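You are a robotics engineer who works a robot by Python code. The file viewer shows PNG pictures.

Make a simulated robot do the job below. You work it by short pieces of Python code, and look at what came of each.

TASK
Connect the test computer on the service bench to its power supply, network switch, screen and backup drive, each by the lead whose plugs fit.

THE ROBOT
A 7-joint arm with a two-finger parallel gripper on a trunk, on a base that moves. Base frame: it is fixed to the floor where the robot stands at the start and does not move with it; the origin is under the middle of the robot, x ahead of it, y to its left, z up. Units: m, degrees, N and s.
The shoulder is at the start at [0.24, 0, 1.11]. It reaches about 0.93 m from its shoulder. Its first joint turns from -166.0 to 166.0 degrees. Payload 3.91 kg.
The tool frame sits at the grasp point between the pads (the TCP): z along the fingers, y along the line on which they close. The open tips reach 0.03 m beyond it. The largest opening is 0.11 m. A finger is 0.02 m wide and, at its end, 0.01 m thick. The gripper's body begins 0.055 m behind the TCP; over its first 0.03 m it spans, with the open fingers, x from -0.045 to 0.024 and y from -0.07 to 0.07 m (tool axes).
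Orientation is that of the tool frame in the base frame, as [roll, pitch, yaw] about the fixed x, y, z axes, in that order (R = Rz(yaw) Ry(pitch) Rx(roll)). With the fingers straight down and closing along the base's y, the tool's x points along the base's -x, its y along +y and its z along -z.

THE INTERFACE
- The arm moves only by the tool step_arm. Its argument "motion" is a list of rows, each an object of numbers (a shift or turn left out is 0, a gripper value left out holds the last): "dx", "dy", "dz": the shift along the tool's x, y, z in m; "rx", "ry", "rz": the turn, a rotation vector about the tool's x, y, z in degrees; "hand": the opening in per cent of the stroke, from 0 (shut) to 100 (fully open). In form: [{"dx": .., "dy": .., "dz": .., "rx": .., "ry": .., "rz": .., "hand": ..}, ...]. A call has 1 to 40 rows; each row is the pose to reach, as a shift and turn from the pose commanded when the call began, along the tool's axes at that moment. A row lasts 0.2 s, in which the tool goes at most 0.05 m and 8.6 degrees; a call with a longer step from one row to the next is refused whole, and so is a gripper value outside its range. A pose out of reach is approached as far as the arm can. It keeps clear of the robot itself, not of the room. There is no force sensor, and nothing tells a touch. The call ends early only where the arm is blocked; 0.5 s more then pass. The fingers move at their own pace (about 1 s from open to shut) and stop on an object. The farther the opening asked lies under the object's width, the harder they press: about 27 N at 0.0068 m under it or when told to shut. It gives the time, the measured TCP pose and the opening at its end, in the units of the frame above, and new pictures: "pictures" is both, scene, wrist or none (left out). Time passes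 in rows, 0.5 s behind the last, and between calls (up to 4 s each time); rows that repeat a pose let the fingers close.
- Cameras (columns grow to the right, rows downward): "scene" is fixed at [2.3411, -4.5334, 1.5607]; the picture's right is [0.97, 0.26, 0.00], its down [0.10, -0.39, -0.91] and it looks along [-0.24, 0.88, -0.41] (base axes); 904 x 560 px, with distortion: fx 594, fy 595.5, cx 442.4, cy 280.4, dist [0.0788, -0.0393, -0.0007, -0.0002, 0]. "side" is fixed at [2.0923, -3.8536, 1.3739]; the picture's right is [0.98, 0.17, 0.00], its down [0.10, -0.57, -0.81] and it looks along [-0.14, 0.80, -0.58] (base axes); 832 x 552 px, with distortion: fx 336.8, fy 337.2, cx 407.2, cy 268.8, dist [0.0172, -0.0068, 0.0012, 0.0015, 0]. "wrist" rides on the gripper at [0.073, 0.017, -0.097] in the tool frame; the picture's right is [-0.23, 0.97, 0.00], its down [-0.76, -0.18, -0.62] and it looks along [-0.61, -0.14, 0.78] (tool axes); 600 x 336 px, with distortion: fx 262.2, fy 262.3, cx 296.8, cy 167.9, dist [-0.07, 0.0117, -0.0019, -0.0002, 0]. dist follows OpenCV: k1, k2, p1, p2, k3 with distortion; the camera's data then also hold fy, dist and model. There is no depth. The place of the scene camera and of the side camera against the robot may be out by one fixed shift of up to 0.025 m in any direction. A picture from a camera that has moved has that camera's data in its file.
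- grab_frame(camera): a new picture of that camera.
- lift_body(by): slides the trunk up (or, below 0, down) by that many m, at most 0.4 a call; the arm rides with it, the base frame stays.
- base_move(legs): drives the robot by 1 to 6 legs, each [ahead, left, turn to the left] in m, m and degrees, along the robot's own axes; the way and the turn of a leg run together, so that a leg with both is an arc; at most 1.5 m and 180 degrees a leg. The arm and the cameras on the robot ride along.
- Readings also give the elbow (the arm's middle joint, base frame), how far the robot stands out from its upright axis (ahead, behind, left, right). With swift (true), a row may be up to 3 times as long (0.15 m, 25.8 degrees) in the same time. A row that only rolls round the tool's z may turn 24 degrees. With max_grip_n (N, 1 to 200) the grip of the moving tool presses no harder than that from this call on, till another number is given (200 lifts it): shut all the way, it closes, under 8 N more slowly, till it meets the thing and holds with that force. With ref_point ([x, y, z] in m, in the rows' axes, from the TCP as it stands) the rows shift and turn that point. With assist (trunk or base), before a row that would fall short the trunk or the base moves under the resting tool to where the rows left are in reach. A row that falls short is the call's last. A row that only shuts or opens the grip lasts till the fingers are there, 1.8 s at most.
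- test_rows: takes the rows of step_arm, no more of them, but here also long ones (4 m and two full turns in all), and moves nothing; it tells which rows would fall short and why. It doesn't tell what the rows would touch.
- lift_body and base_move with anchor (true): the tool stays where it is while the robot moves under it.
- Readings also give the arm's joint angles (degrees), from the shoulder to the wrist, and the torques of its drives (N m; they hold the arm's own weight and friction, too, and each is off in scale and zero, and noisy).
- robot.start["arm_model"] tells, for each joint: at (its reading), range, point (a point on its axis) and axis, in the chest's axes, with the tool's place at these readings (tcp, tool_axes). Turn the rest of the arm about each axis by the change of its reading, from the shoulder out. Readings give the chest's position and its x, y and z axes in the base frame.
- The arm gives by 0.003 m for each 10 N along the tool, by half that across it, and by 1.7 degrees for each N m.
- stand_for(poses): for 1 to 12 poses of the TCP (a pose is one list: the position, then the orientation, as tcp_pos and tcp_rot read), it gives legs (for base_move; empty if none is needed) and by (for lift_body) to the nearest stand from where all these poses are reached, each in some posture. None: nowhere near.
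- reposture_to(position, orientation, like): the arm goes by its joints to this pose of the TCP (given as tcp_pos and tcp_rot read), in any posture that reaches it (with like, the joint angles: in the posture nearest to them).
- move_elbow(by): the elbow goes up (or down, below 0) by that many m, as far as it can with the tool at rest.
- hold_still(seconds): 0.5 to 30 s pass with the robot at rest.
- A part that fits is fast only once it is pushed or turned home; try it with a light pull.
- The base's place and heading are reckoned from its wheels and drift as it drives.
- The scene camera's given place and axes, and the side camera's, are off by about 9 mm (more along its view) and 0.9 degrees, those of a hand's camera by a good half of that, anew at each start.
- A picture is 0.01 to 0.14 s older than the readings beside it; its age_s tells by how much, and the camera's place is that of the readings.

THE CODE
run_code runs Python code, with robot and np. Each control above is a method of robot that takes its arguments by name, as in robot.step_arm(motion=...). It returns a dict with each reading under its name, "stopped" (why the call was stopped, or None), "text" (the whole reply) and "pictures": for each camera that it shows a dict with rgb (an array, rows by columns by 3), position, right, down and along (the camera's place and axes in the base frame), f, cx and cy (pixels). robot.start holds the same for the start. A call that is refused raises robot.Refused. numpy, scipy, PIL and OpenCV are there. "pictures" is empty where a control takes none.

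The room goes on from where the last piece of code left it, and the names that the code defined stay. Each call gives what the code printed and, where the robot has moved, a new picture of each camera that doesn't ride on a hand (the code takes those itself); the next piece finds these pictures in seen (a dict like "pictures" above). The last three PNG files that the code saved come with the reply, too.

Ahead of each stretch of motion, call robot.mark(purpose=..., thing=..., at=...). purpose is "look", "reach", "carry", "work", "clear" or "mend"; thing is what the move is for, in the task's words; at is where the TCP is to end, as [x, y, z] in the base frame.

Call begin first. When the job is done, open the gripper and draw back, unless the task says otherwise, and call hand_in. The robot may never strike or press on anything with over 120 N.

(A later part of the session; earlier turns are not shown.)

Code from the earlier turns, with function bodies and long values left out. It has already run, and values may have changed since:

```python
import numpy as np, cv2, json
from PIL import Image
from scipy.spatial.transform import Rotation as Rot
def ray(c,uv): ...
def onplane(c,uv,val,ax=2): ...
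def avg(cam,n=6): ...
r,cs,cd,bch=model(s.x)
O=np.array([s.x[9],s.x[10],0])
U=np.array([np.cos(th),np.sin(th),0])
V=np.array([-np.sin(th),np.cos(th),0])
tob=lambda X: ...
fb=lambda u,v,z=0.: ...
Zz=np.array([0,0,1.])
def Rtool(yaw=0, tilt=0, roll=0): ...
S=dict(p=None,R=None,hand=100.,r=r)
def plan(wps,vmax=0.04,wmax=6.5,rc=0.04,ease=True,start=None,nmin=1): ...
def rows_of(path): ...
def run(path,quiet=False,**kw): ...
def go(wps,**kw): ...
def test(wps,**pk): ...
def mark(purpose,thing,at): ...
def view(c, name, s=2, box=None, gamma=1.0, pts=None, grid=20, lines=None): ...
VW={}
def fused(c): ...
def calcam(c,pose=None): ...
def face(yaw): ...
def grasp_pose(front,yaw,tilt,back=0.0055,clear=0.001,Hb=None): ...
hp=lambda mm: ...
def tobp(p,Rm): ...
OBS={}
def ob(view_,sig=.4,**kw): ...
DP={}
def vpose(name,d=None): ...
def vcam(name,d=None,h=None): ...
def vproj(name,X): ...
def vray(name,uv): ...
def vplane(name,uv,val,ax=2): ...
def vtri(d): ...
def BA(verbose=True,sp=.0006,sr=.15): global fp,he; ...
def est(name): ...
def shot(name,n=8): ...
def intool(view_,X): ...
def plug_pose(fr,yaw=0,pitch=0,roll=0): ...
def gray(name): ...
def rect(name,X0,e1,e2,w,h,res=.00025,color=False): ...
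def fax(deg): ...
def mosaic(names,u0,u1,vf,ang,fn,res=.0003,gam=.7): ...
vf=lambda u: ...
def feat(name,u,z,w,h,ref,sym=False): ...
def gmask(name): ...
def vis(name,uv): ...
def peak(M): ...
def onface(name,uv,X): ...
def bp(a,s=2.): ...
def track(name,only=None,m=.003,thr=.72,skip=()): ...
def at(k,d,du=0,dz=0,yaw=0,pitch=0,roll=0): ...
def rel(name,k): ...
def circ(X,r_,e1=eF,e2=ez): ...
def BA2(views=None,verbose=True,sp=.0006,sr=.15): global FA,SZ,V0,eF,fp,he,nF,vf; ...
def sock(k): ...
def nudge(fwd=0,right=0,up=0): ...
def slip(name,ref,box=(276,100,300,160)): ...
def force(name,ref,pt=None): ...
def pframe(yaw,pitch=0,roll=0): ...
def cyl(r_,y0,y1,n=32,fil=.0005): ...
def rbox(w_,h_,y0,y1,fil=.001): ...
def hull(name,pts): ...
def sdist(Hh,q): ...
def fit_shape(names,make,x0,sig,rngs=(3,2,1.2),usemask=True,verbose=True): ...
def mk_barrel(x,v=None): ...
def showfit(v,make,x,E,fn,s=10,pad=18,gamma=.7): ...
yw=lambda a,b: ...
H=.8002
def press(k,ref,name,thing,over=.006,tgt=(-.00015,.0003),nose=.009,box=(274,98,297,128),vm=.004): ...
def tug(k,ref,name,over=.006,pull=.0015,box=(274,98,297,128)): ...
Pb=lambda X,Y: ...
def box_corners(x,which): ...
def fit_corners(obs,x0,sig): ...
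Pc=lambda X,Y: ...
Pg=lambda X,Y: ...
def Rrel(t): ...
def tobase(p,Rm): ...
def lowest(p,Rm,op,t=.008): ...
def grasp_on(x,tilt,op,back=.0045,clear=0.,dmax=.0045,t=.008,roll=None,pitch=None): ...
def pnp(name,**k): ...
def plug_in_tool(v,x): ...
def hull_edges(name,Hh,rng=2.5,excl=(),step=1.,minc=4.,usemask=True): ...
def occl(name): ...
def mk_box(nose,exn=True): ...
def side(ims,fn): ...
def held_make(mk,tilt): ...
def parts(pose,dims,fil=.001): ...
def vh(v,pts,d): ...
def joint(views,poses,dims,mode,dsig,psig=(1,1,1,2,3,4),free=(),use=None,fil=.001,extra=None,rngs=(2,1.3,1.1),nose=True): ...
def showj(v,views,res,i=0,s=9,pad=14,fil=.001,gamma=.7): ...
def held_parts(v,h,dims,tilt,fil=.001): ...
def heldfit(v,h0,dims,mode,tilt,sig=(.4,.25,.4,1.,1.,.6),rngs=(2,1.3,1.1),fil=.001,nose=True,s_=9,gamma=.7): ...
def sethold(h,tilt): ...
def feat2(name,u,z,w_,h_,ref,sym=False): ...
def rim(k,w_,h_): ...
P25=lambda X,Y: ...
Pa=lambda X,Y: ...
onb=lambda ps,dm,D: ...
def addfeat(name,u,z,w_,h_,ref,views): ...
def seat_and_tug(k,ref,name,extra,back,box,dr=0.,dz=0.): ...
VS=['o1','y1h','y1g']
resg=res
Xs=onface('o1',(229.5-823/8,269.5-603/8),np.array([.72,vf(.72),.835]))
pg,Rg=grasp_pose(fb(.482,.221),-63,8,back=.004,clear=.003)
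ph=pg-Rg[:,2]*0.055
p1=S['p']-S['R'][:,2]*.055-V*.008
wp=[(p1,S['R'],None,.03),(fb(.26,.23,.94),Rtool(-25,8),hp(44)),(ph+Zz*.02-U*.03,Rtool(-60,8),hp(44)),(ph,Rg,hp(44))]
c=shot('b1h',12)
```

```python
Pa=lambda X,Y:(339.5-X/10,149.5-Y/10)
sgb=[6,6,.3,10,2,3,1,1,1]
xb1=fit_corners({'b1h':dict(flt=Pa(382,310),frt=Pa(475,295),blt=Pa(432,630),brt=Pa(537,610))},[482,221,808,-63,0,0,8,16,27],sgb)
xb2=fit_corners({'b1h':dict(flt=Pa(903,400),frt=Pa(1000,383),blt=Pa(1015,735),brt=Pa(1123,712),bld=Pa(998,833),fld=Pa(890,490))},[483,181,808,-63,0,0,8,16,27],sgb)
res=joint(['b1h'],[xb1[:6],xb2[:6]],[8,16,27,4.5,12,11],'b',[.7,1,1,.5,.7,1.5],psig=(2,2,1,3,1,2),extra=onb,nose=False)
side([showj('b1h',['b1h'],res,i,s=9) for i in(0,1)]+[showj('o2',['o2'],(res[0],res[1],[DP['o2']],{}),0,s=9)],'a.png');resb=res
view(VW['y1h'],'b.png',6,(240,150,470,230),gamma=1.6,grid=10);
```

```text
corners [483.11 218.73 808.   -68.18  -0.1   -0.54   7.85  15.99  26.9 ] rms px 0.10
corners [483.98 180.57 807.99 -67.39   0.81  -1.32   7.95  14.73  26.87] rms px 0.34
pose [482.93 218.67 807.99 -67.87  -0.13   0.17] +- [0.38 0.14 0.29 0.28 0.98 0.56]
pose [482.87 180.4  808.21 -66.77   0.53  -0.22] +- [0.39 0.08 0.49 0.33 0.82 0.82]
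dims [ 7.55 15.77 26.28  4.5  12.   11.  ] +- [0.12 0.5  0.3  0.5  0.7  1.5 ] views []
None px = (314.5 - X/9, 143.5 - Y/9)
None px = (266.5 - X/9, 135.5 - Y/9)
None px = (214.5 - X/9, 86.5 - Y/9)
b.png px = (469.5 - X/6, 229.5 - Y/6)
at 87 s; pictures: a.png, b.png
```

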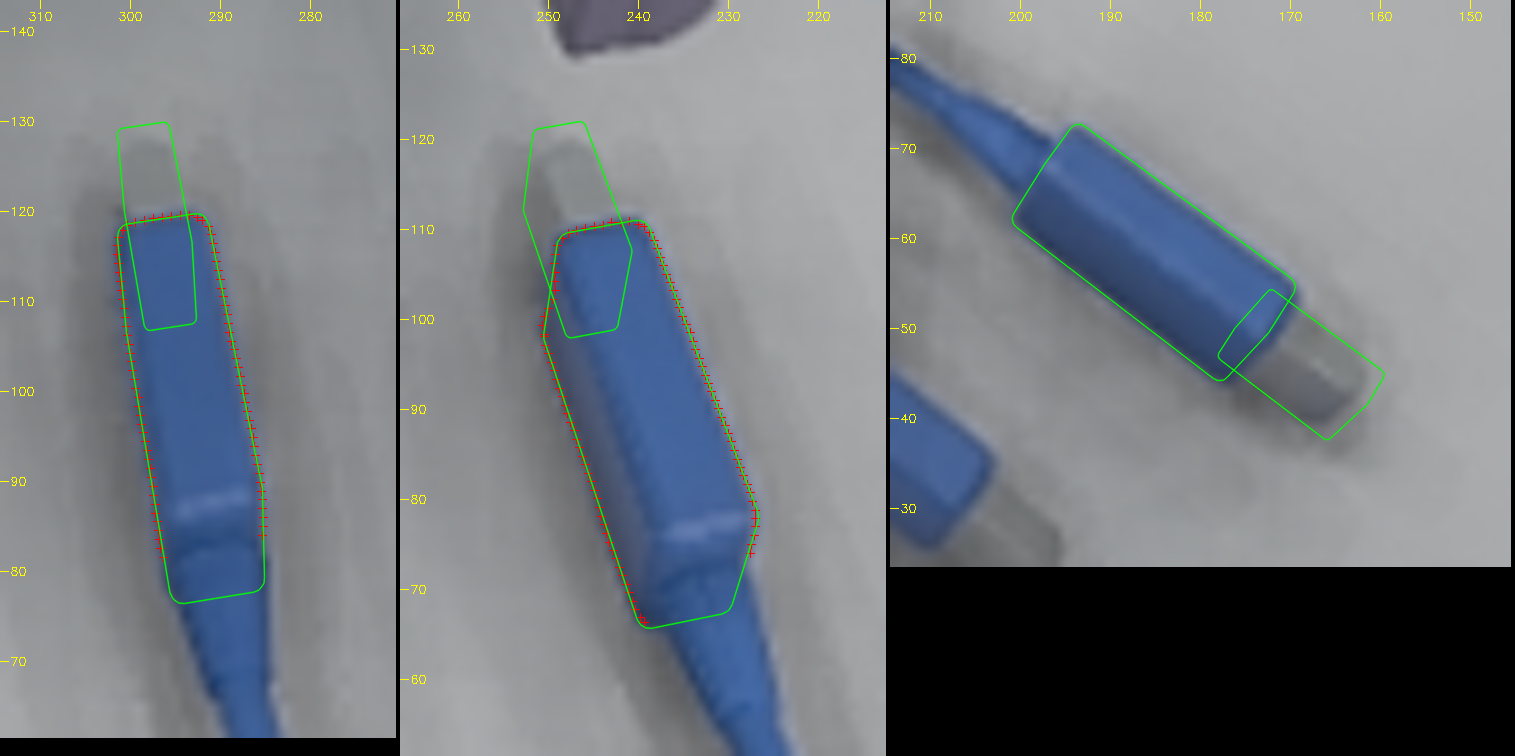

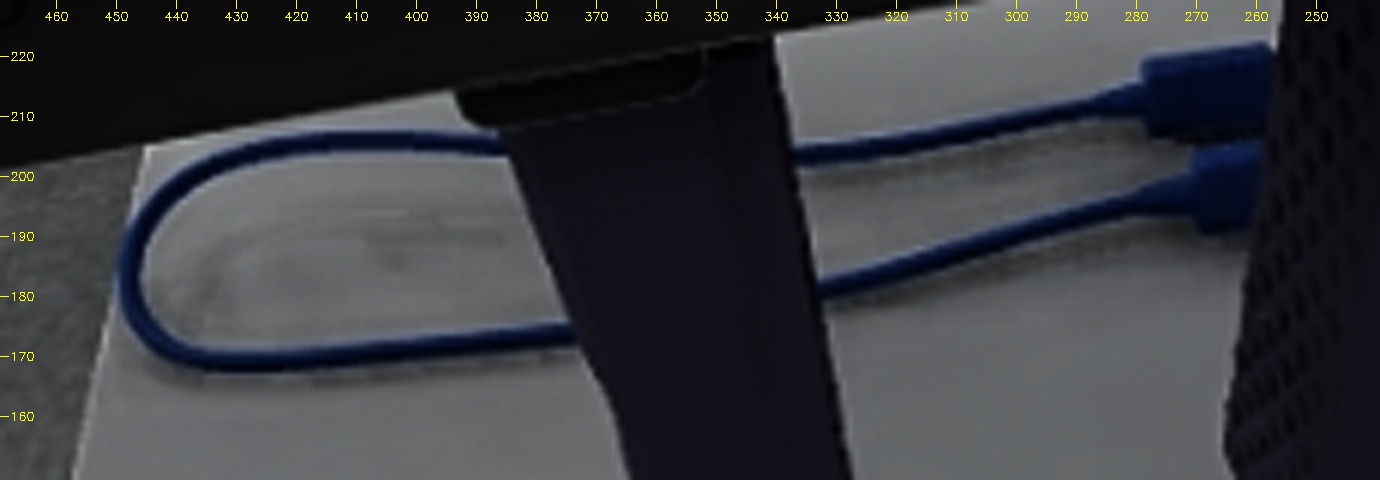

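```python
DB=np.array([7.9,16,26.8,4.5,12,9.5]);xb1=resb[0][0];xb2=resb[0][1]
def tip_pose(x,s,z,tilt,along=-.0135):
    """fingertip centre at s (m, to the left of plug x's axis), z over the bench"""
    M=pframe(x[3]);o=np.array([x[0],x[1],0])*1e-3+M@np.array([-s,along,0]);o[2]=H+z;Rm=M@Rrel(tilt)
    return tobase(o-Rm@np.array([0,0,.03]),Rm)
op=.030
def topple(x,sgn=1):
    hs=lambda sp_:sgn*(sp_+op/2)
    down=plan([(*tip_pose(x,hs(-.008),.028,2),hp(op*1e3)),(*tip_pose(x,hs(-.008),.013,2),hp(op*1e3),.012)],vmax=.025)
    arc=[(*tip_pose(x,hs(a*1e-3),b*1e-3,2),hp(op*1e3)) for a,b in((-5,13),(-2,13.7),(1.5,14.3),(5,14.3),(8.5,13.7),(12,12.5),(15,10.8))]
    up=plan([(*tip_pose(x,hs(.013),.022,4),hp(op*1e3),.012),(*tip_pose(x,sgn*.012,.034,10,-.018),hp(op*1e3),.015)],start=arc[-1])
    return down+arc+up
path=topple(xb1);print(len(path),robot.test_rows(motion=rows_of(path))['text'])
mark('work','blue USB lead, first plug: tip it flat',tip_pose(xb1,.03,.011,2)[0])
r=run(path)
c=shot('b1t',12);pnp('b1t');view(c,'c.png',5,(170,40,420,220),gamma=.8);
```

```text
16 every row is in reach
t 90.4 tcp(b) [0.4573 0.2215 0.8638] err mm(b) [0.4 0.5 0.1] deg [-0.31 -0.02  0.05] grip 0.0297 
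 q [89.4, 102.8, -106.1, 113.0, 85.5, -70.8, 93.2] tq [1.02, 12.68, 8.83, -0.38, -0.05, -0.32, 0.02] elbow [ 0.5193 -0.122   1.1836] trunk [-0.63, 0.053]
b1t 6 ['pc_Svid', 'pc_Susb', 'pc_labvid1', 'pc_labusb', 'pc_t2', 'pc_t3'] 
  rms px 0.15 d [-0.2 -0.1 -0.1] [-0.02 -0.01  0.01]
c.png px = (419.5 - X/5, 219.5 - Y/5)
at 90 s; pictures: scene, side, c.png
```

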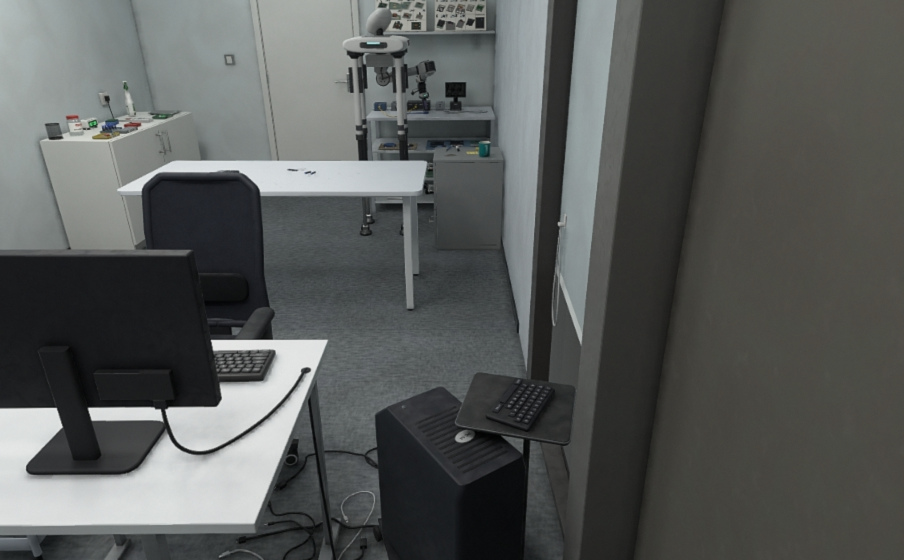

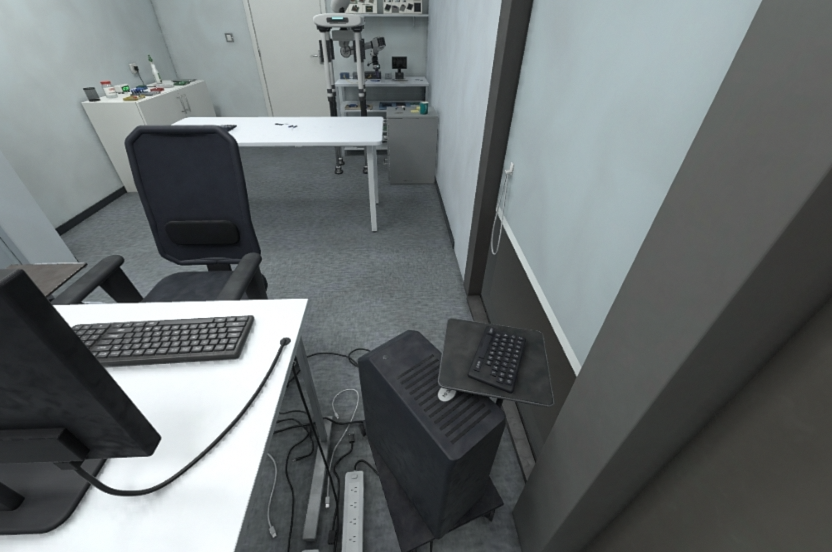

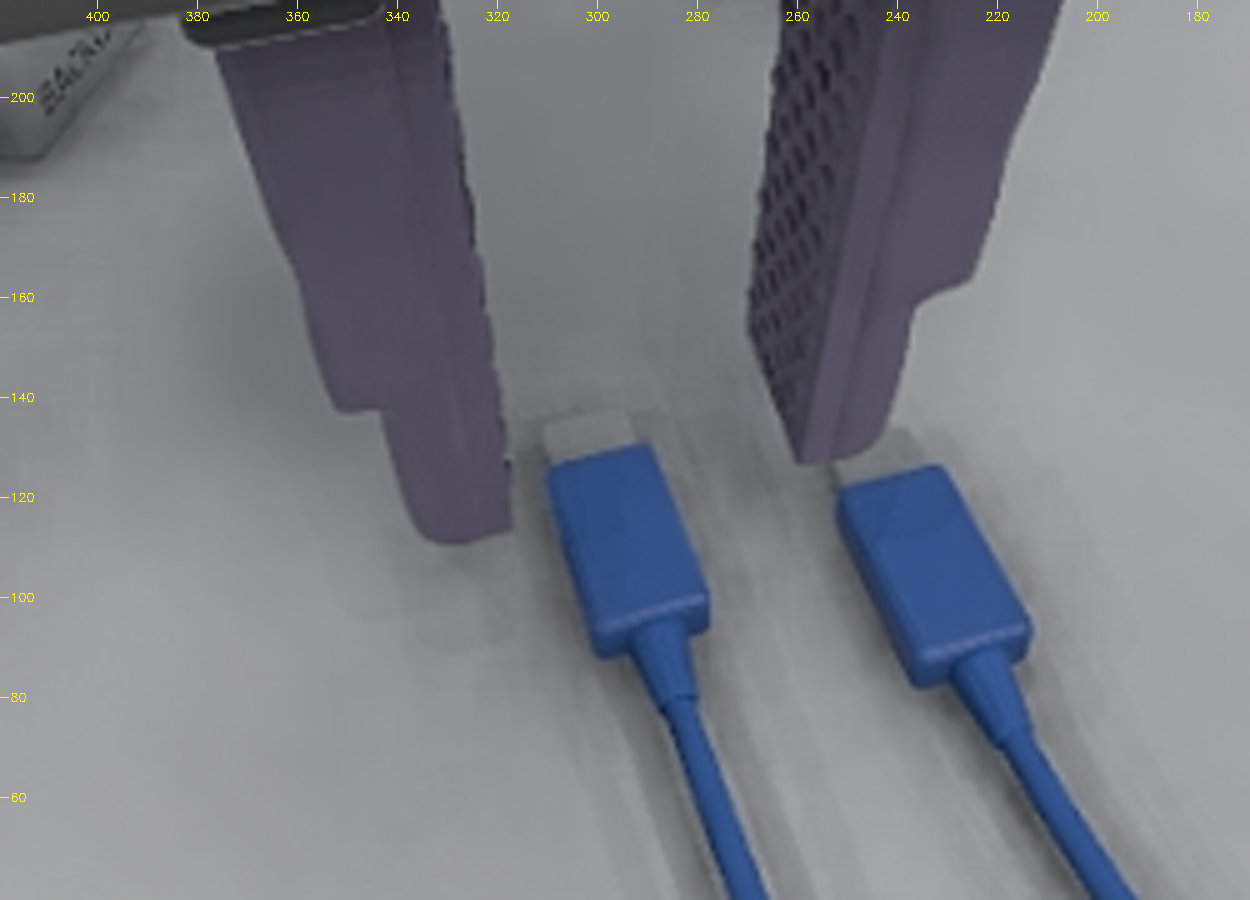

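```python
Pa=lambda X,Y:(419.5-X/5,219.5-Y/5)
sgb=[8,8,.3,10,2,5,.5,.5,.5]
xb1=fit_corners({'b1t':dict(flt=Pa(546,465),frt=Pa(648,443),blt=Pa(595,620),brt=Pa(709,592),bld=Pa(597,658))},[478,230,804.1,-68,0,0,16,8,27],sgb)
xb2=fit_corners({'b1t':dict(flt=Pa(840,487),frt=Pa(943,465),blt=Pa(918,655),brt=Pa(1031,622),bld=Pa(917,687))},[478,192,804.1,-68,0,0,16,8,27],sgb)
res=joint(['b1t'],[xb1[:6],xb2[:6]],[15.8,7.7,26.6,12,4.5,9.5],'b',[.4,.3,.4,.5,.5,1.5],psig=(2,2,1,3,2,3),extra=onb,nose=False)
side([showj('b1t',['b1t'],res,i,s=11) for i in(0,1)],'a.png');resb=res;xb1,xb2=res[0]
```

```text
corners [477.87 231.42 804.07 -65.53  -1.85   2.03  15.42   8.21  26.76] rms px 0.19
corners [478.76 191.81 804.06 -67.6   -1.3   -1.68  15.34   7.9   26.76] rms px 0.29
pose [477.84 231.19 804.23 -65.45  -0.54   3.08] +- [0.23 0.09 0.19 0.34 1.24 0.99]
pose [478.87 191.42 804.14 -67.96  -0.    -3.79] +- [0.29 0.08 0.23 0.47 1.3  1.75]
dims [14.81  7.45 26.88 12.    4.5   9.5 ] +- [0.09 0.21 0.22 0.5  0.5  1.5 ] views []
None px = (324.5 - X/11, 152.5 - Y/11)
None px = (267.5 - X/11, 149.5 - Y/11)
at 90 s; pictures: a.png
```

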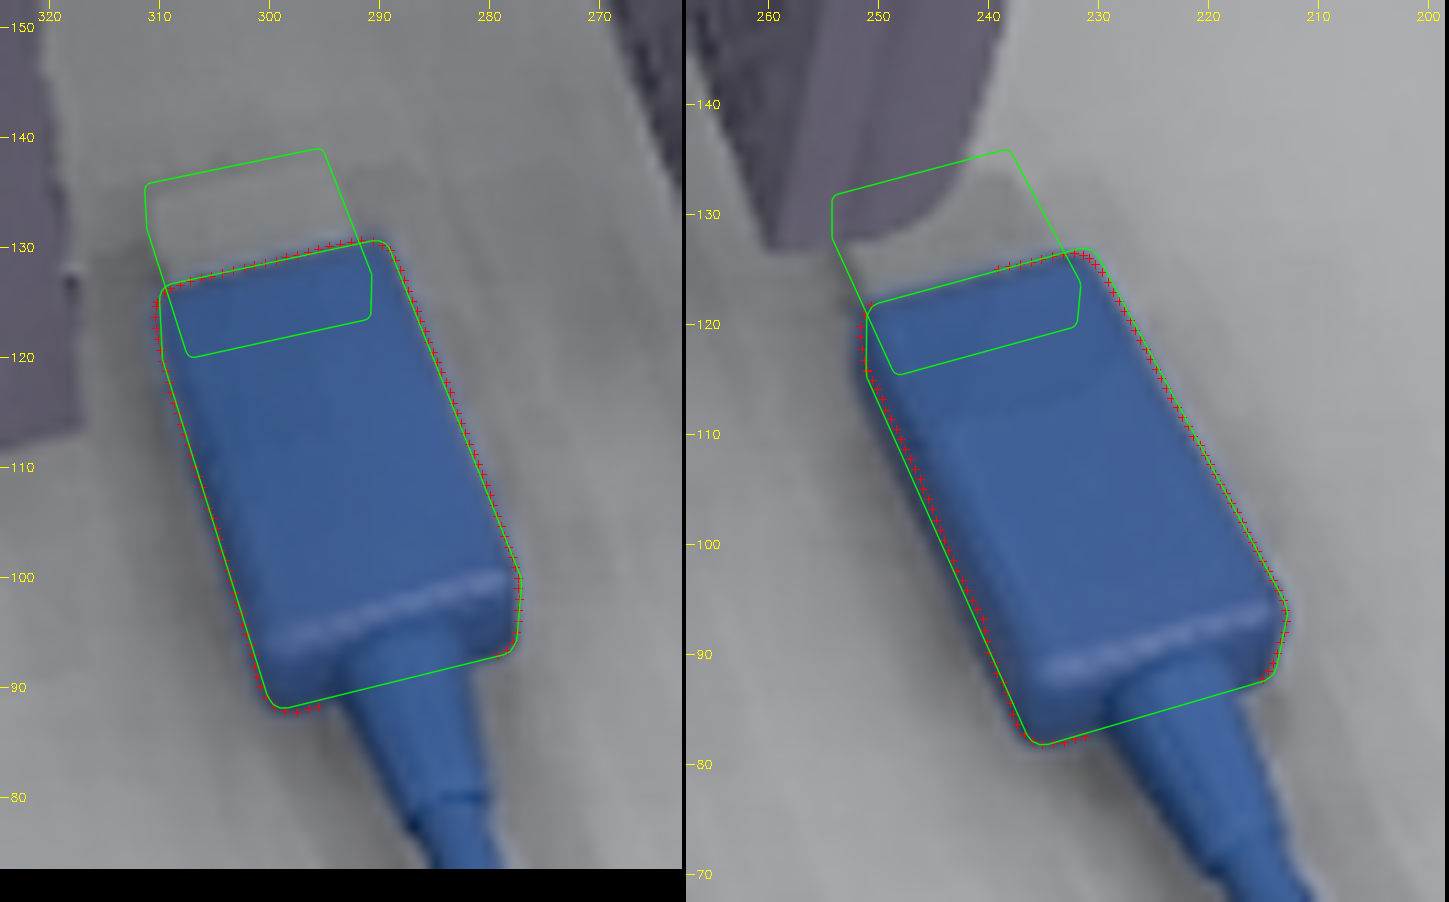

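```python
x1=xb1.copy();x1[4:]=0;x2=xb2.copy();x2[4:]=0
res=joint(['b1t'],[x1,x2],[15.5,7.9,26.9,12,4.5,8],None,[.5,.3,.4,.5,.5,1.5],psig=(1,1,.5,2,.5,1),extra=onb,nose=False)
xb1,xb2=res[0];DB=res[1].copy()
pg,Rg=grasp_on(xb1,8,.024,back=.0048,clear=.001,roll=0,pitch=0)
mark('reach','blue USB lead, first plug',pg)
r=go([(pg-Rg[:,2]*.012,Rg,hp(24)),(pg,Rg,hp(24),.01)],vmax=.018,quiet=True)
c=shot('b1g',12);c['held']=True;pnp('b1g');est('b1g')
VS=['b1t','b1g']
res=joint(VS,[xb1,xb2],DB,None,[.3,.3,.3,.5,.3,1.5],psig=(1,1,.5,2,.5,1),extra=onb,free=('b1g',))
side([showj(v,VS,res,0,s=11) for v in VS],'a.png');resb=res
DP['b1g']=res[2][1];f,Rtp=plug_in_tool('b1g',res[0][0]);an=Rot.from_matrix(Rrel(8)@Rtp).as_euler('xyz',degrees=True);print(f*1e3,an)
```

```text
pose [477.77 231.1  804.04 -66.09  -0.16  -0.03] +- [0.24 0.11 0.18 0.25 0.48 0.76]
pose [478.37 192.04 804.12 -66.8    0.08   0.12] +- [0.22 0.09 0.23 0.29 0.43 0.86]
dims [15.26  7.91 26.71 12.    4.5   8.  ] +- [0.08 0.18 0.2  0.5  0.5  1.5 ] views []
depth past the axis 2.8 mm
b1g 2 ['pc_t2', 'pc_t3'] 
  rms px 0.10 d [ 0.4 -0.7 -0.6] [-0.09 -0.03 -0.02]
    b1g read [-1.5 -0.7  1.6] [-0.   -0.   -0.07]
    b1g cam [ 0.2 -2.4 -0.2] [-0.13 -0.   -0.15]
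    b1g fk [-0.4 -1.6 -0.7] [-0.14  0.03 -0.03]
pose [477.79 231.14 804.06 -65.93  -0.04  -0.55] +- [0.2  0.09 0.16 0.16 0.46 0.59]
pose [478.31 191.96 804.15 -67.03   0.09   0.56] +- [0.2  0.08 0.21 0.23 0.38 0.76]
dims [15.24  7.85 26.71 12.04  4.81  8.44] +- [0.06 0.13 0.16 0.12 0.26 0.25] views [('b1g', array([ 0.2, -0.3, -0.4]))]
None px = (324.5 - X/11, 151.5 - Y/11)
None px = (326.5 - X/11, 182.5 - Y/11)
[-15.5308   1.2657  30.7183] [-0.0057 -0.4246  0.2835]
at 92 s; pictures: scene, side, a.png
```

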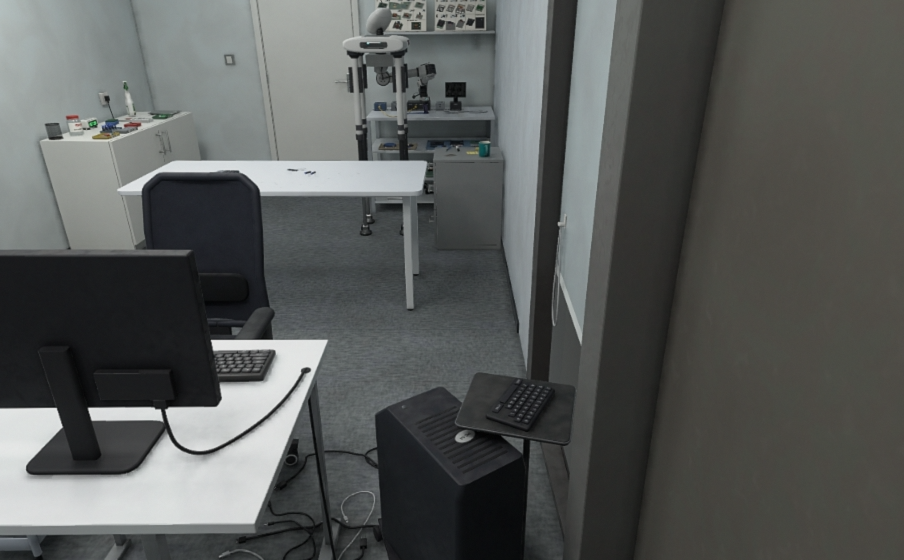

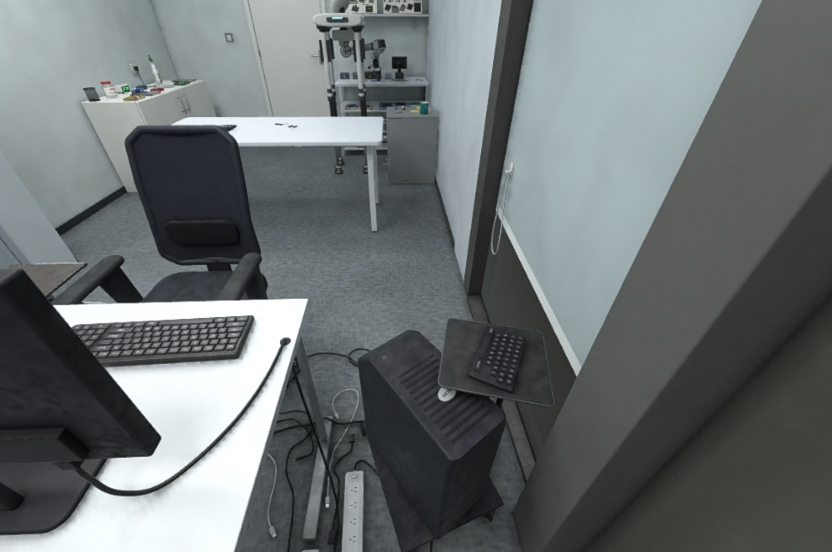

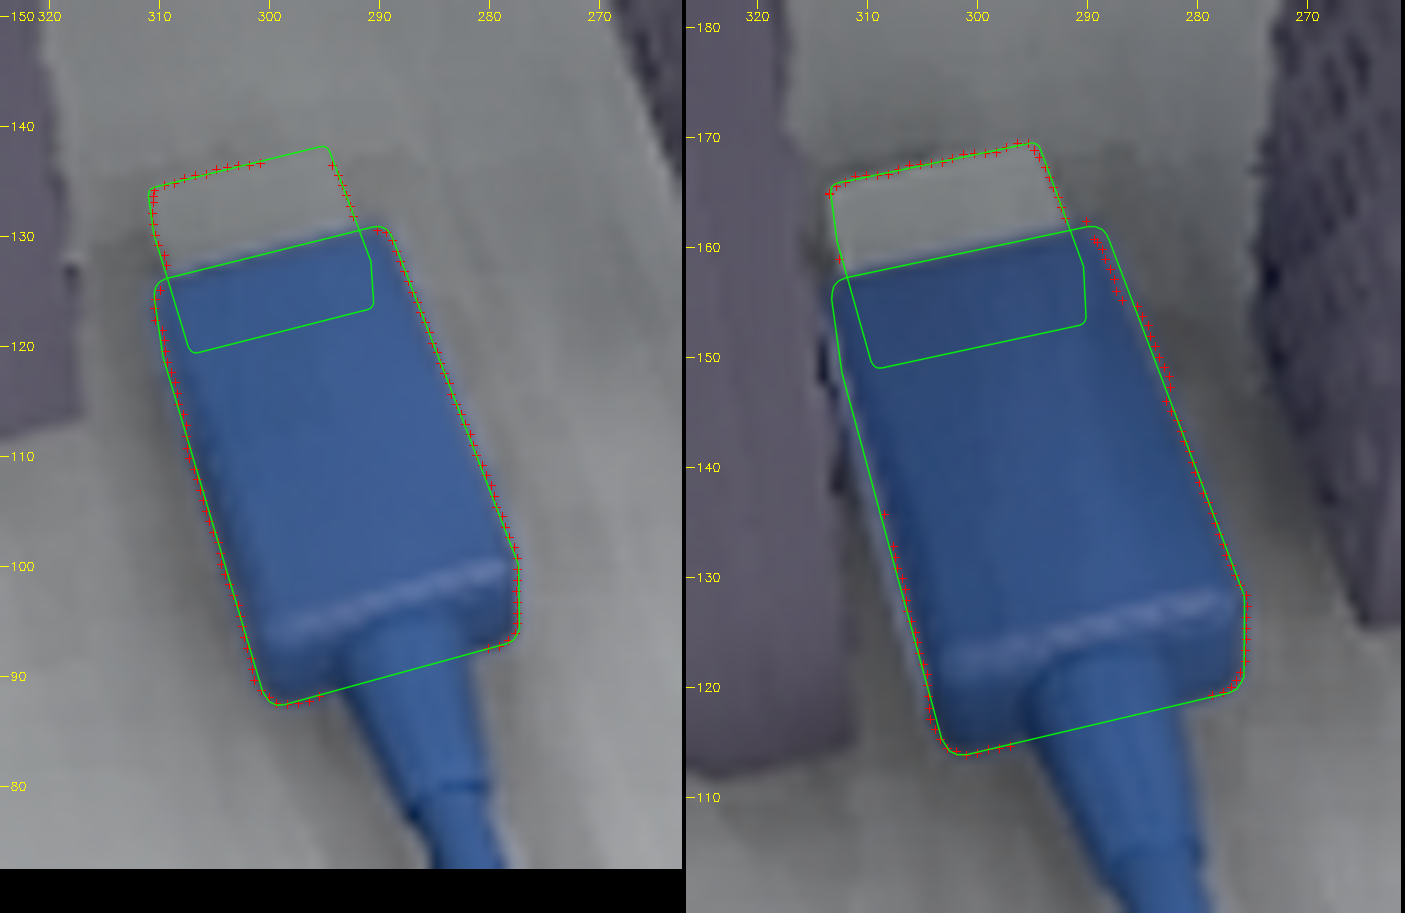

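```python
DB=resb[1].copy()
r=run([(S['p'],S['R'],0.)],quiet=True);print(r['grip_width'])
c=shot('b1c',12);hb1,im=heldfit('b1c',[f[0]*1e3,.15,f[2]*1e3,0,0,0],DB,None,8,sig=(.3,.25,.25,.5,.7,.5))
sethold(hb1,8)
if r['grip_width']>.013:
    wp=[(S['p']+Zz*.025,S['R'],0,.02),plug_pose((.468,.27,.845),-25),at('usb',.04,dz=.003),(*at('usb',.0155,du=-.0002,dz=.0004),0,.012)]
    mark('carry','blue USB lead, first plug, to the computer USB socket',at('usb',0)[0])
    r=go(wp,vmax=.028)
    c=shot('b1b',12);pnp('b1b');e=rel('b1b','usb')
    h,im2=heldfit('b1b',hb1,DB,'b',8,sig=(.3,.25,.25,.5,.7,.5));side([im,im2],'a.png')
    view(c,'c.png',2.5,gamma=.7,lines=[vproj('b1b',rim('usb',.014,.0065))]);
```

```text
0.0148
held [-15.51  -0.07  30.67   0.09  -0.03   0.08] n 52 18
None px = (332.5 - X/9, 191.5 - Y/9)
t 96.0 tcp(b) [0.4601 0.3121 0.8639] err mm(b) [-1.   0.  -0.1] deg [-0.11 -0.   -0.04] grip 0.0148 
 q [80.5, 96.6, -102.7, 94.8, 93.8, -69.3, 14.1] tq [1.23, 13.9, 9.28, 0.14, -0.14, 0.22, 0.09] elbow [ 0.5101 -0.0654  1.1476] trunk [-0.63, 0.053]
b1b 11 ['pc_Svid', 'pc_labdc1', 'pc_lablan', 'pc_labvid0', 'pc_t1', 'pc_t2', 'bk_S', 'bk_lab', 'bk_t0', 'bk_t1', 'pc_labdc0'] 
  rms px 0.13 d [-0.2 -0.5  0.4] [ 0.03 -0.01 -0.07]
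plug vs usb right -0.86 short 16.66 up 1.09 +- [0.1  0.08 0.09] | cmd -0.20 15.50 0.40 | pitch,roll,yaw [-0.04 -0.02 -0.16]
held [-15.64   0.02  30.52   1.    -0.22  -0.26] n 71 14
None px = (332.5 - X/9, 191.5 - Y/9)
c.png px = (599.5 - X/2.5, 335.5 - Y/2.5)
at 97 s; pictures: scene, side, a.png, c.png
```

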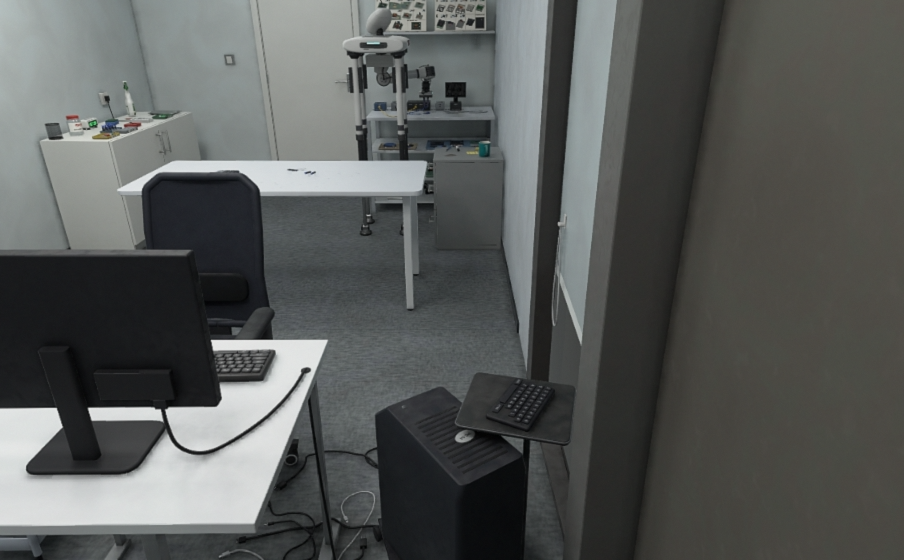

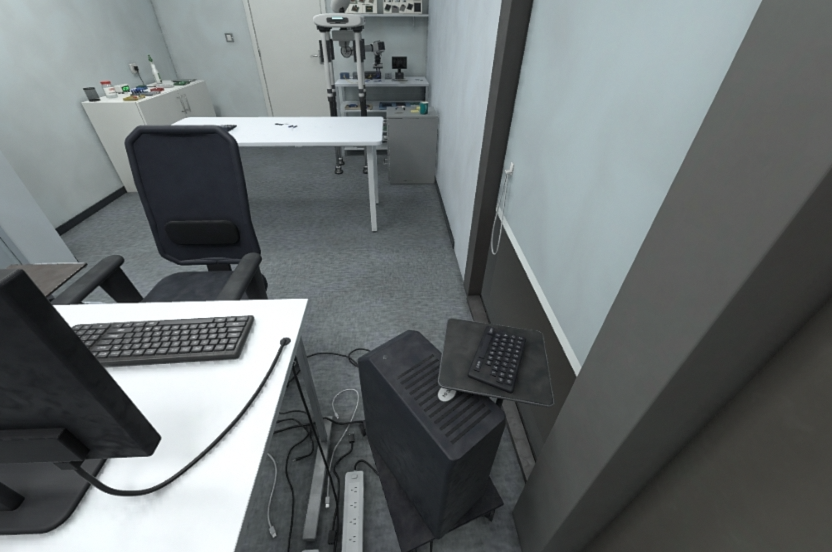

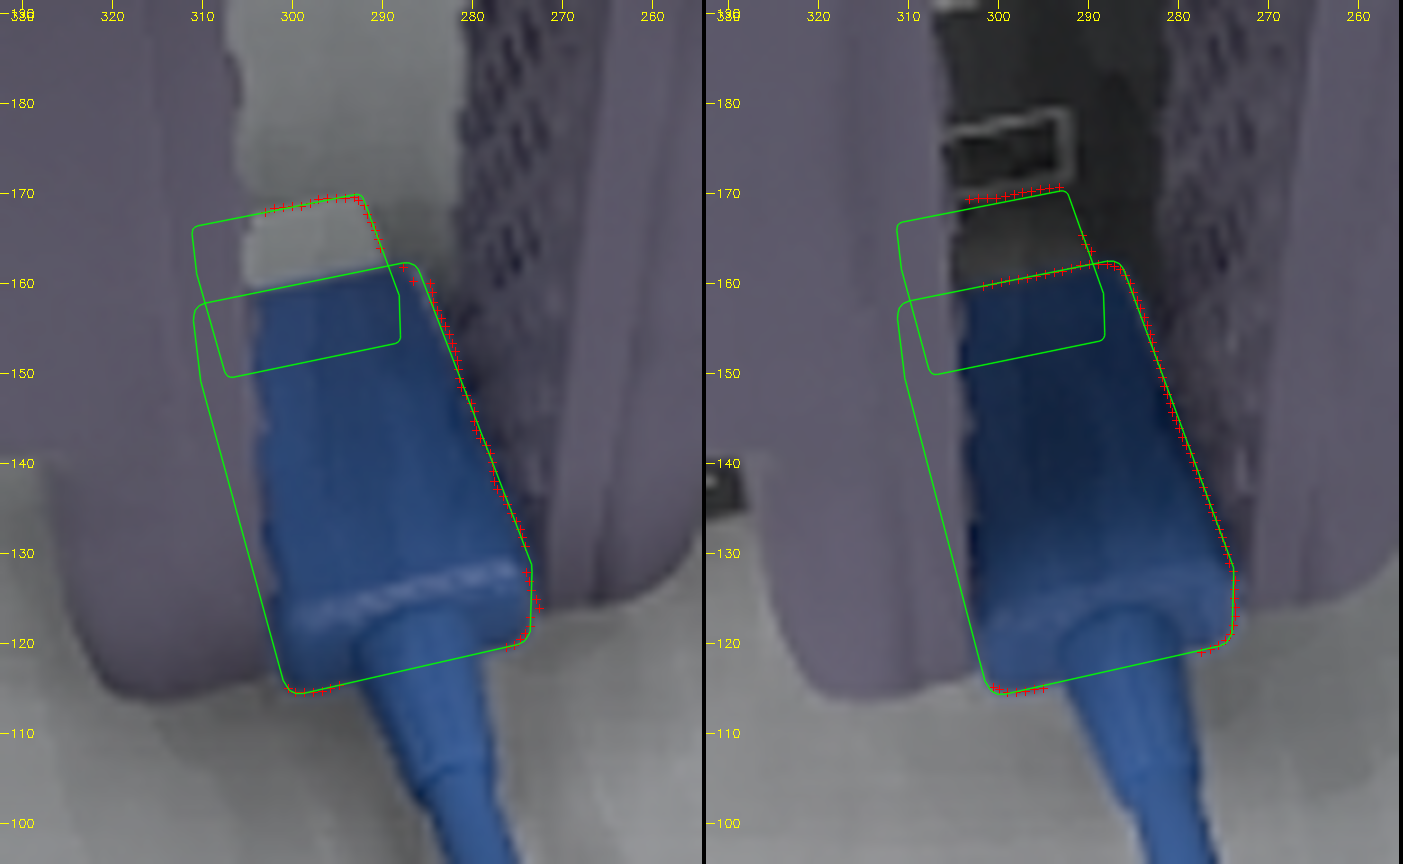

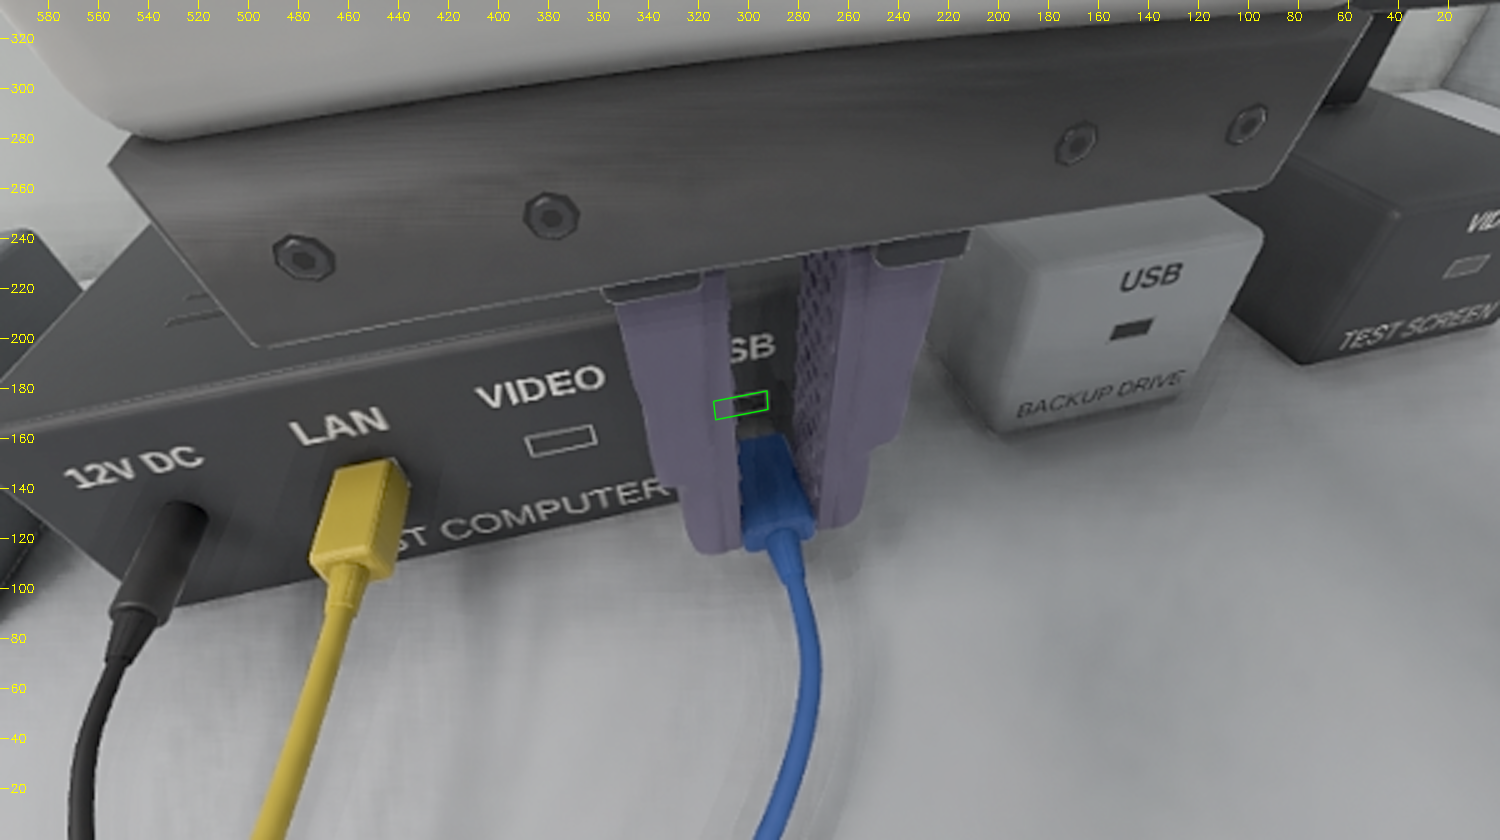

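```python
sethold(np.r_[hb1[0],.05,hb1[2],.2,0,0],8)
VW['b1b']['skip']=('pc_t1','pc_t0','pc_Slan');OBS['pc_t1'].pop('b1b',None);pnp('b1b')
BOXB=(274,106,300,134)
e=press('usb','b1b','b1i','blue USB lead, first plug, into the computer USB socket',over=.0065,tgt=(-.00015,.00035),nose=.0105,box=BOXB,vm=.0035)
view(VW['b1i'],'a.png',8,(250,105,340,195),gamma=.55,grid=10);
```

```text
b1b 10 ['pc_Svid', 'pc_labdc1', 'pc_lablan', 'pc_labvid0', 'pc_t2', 'bk_S', 'bk_lab', 'bk_t0', 'bk_t1', 'pc_labdc0'] 
  rms px 0.13 d [-0.1 -0.5  0.4] [ 0.02 -0.01 -0.06]
plug vs usb right -0.95 short 16.66 up 1.09 +- [0.11 0.08 0.09] | cmd -0.32 15.50 0.40 | pitch,roll,yaw [ 0.06 -0.02 -0.15]
plug vs usb right 0.01 short 0.57 up 0.38 +- [0.08 0.08 0.08] | cmd 0.49 -7.66 -0.34 | pitch,roll,yaw [-0.91  0.12 -0.14]
plug shift in picture px [-0.01  0.05  0.99]
push N: right 1.0 fwd 23.3 up -5.7 resid [-0.66  1.24 -0.69 -1.13  0.19  0.02 -0.01]
a.png px = (339.5 - X/8, 194.5 - Y/8)
at 99 s; pictures: scene, side, a.png
```

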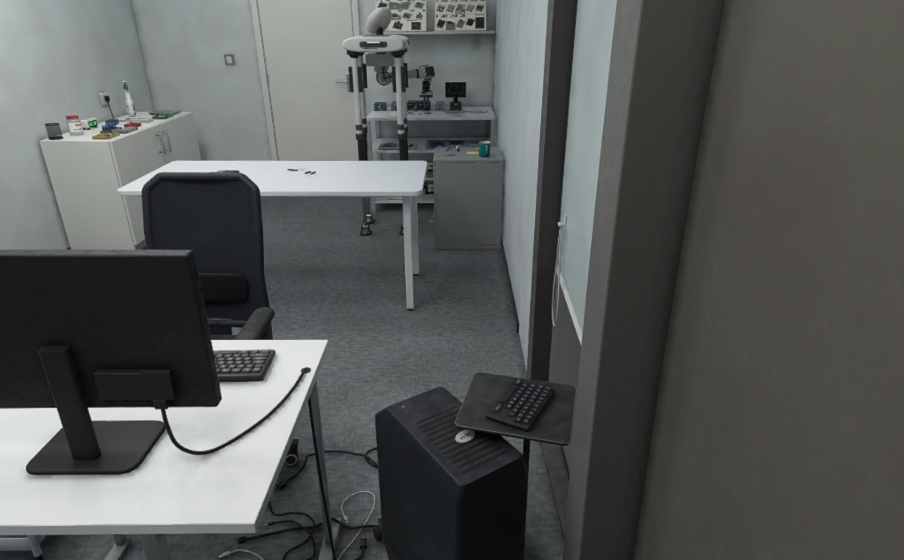

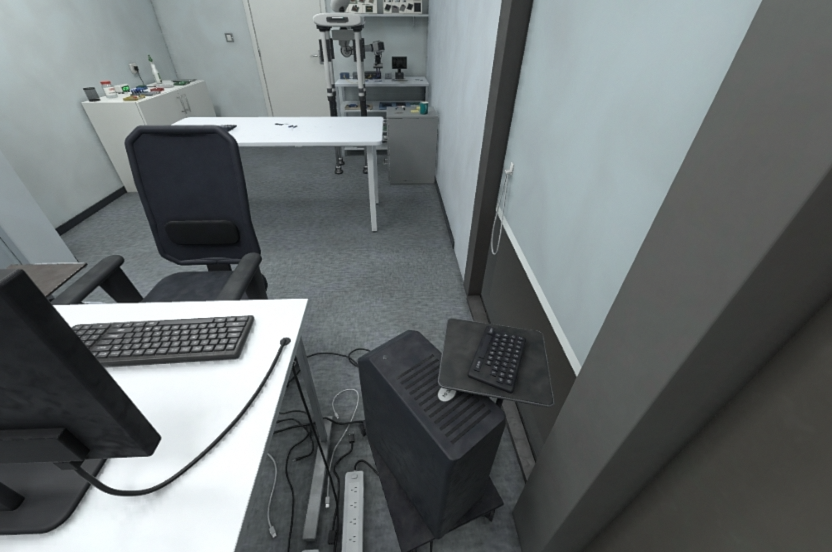

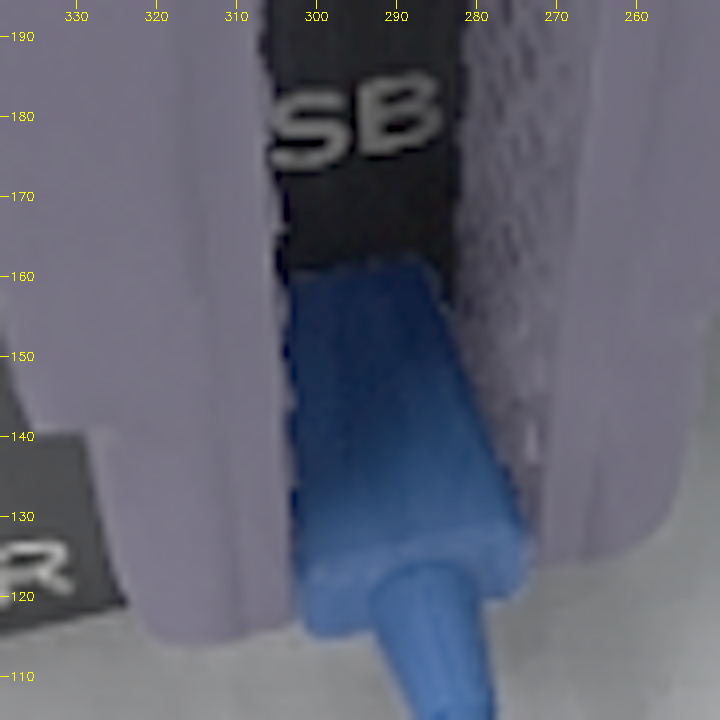

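```python
e=seat_and_tug('usb','b1b','b1m',.0025,.0093,BOXB,dr=-.0002,dz=.0004)
s2=avg('scene',10);s3=avg('side',10)
def far(fn='b.png'):
    s2=avg('scene',10);s3=avg('side',10)
    side([np.vstack([cv2.resize(s2['rgb'][95:125,360:500],None,fx=10,fy=10,interpolation=cv2.INTER_CUBIC),cv2.resize(s3['rgb'][66:90,330:430],None,fx=14,fy=14,interpolation=cv2.INTER_CUBIC)])],fn)
far();view(VW['b1m'],'c.png',2.5,gamma=.7);
```

```text
plug vs usb right 0.06 short 0.56 up 0.31 +- [0.08 0.08 0.08] | cmd 0.29 1.64 0.06 | pitch,roll,yaw [ 0.22 -0.11 -0.14]
plug shift in picture px [-0.07  0.05  0.98]
push N: right -0.4 fwd -6.0 up 0.9 resid [-0.79 -0.67  0.34 -0.49  0.01 -0.06  0.01]
c.png px = (599.5 - X/2.5, 335.5 - Y/2.5)
at 100 s; pictures: scene, side, b.png, c.png
```

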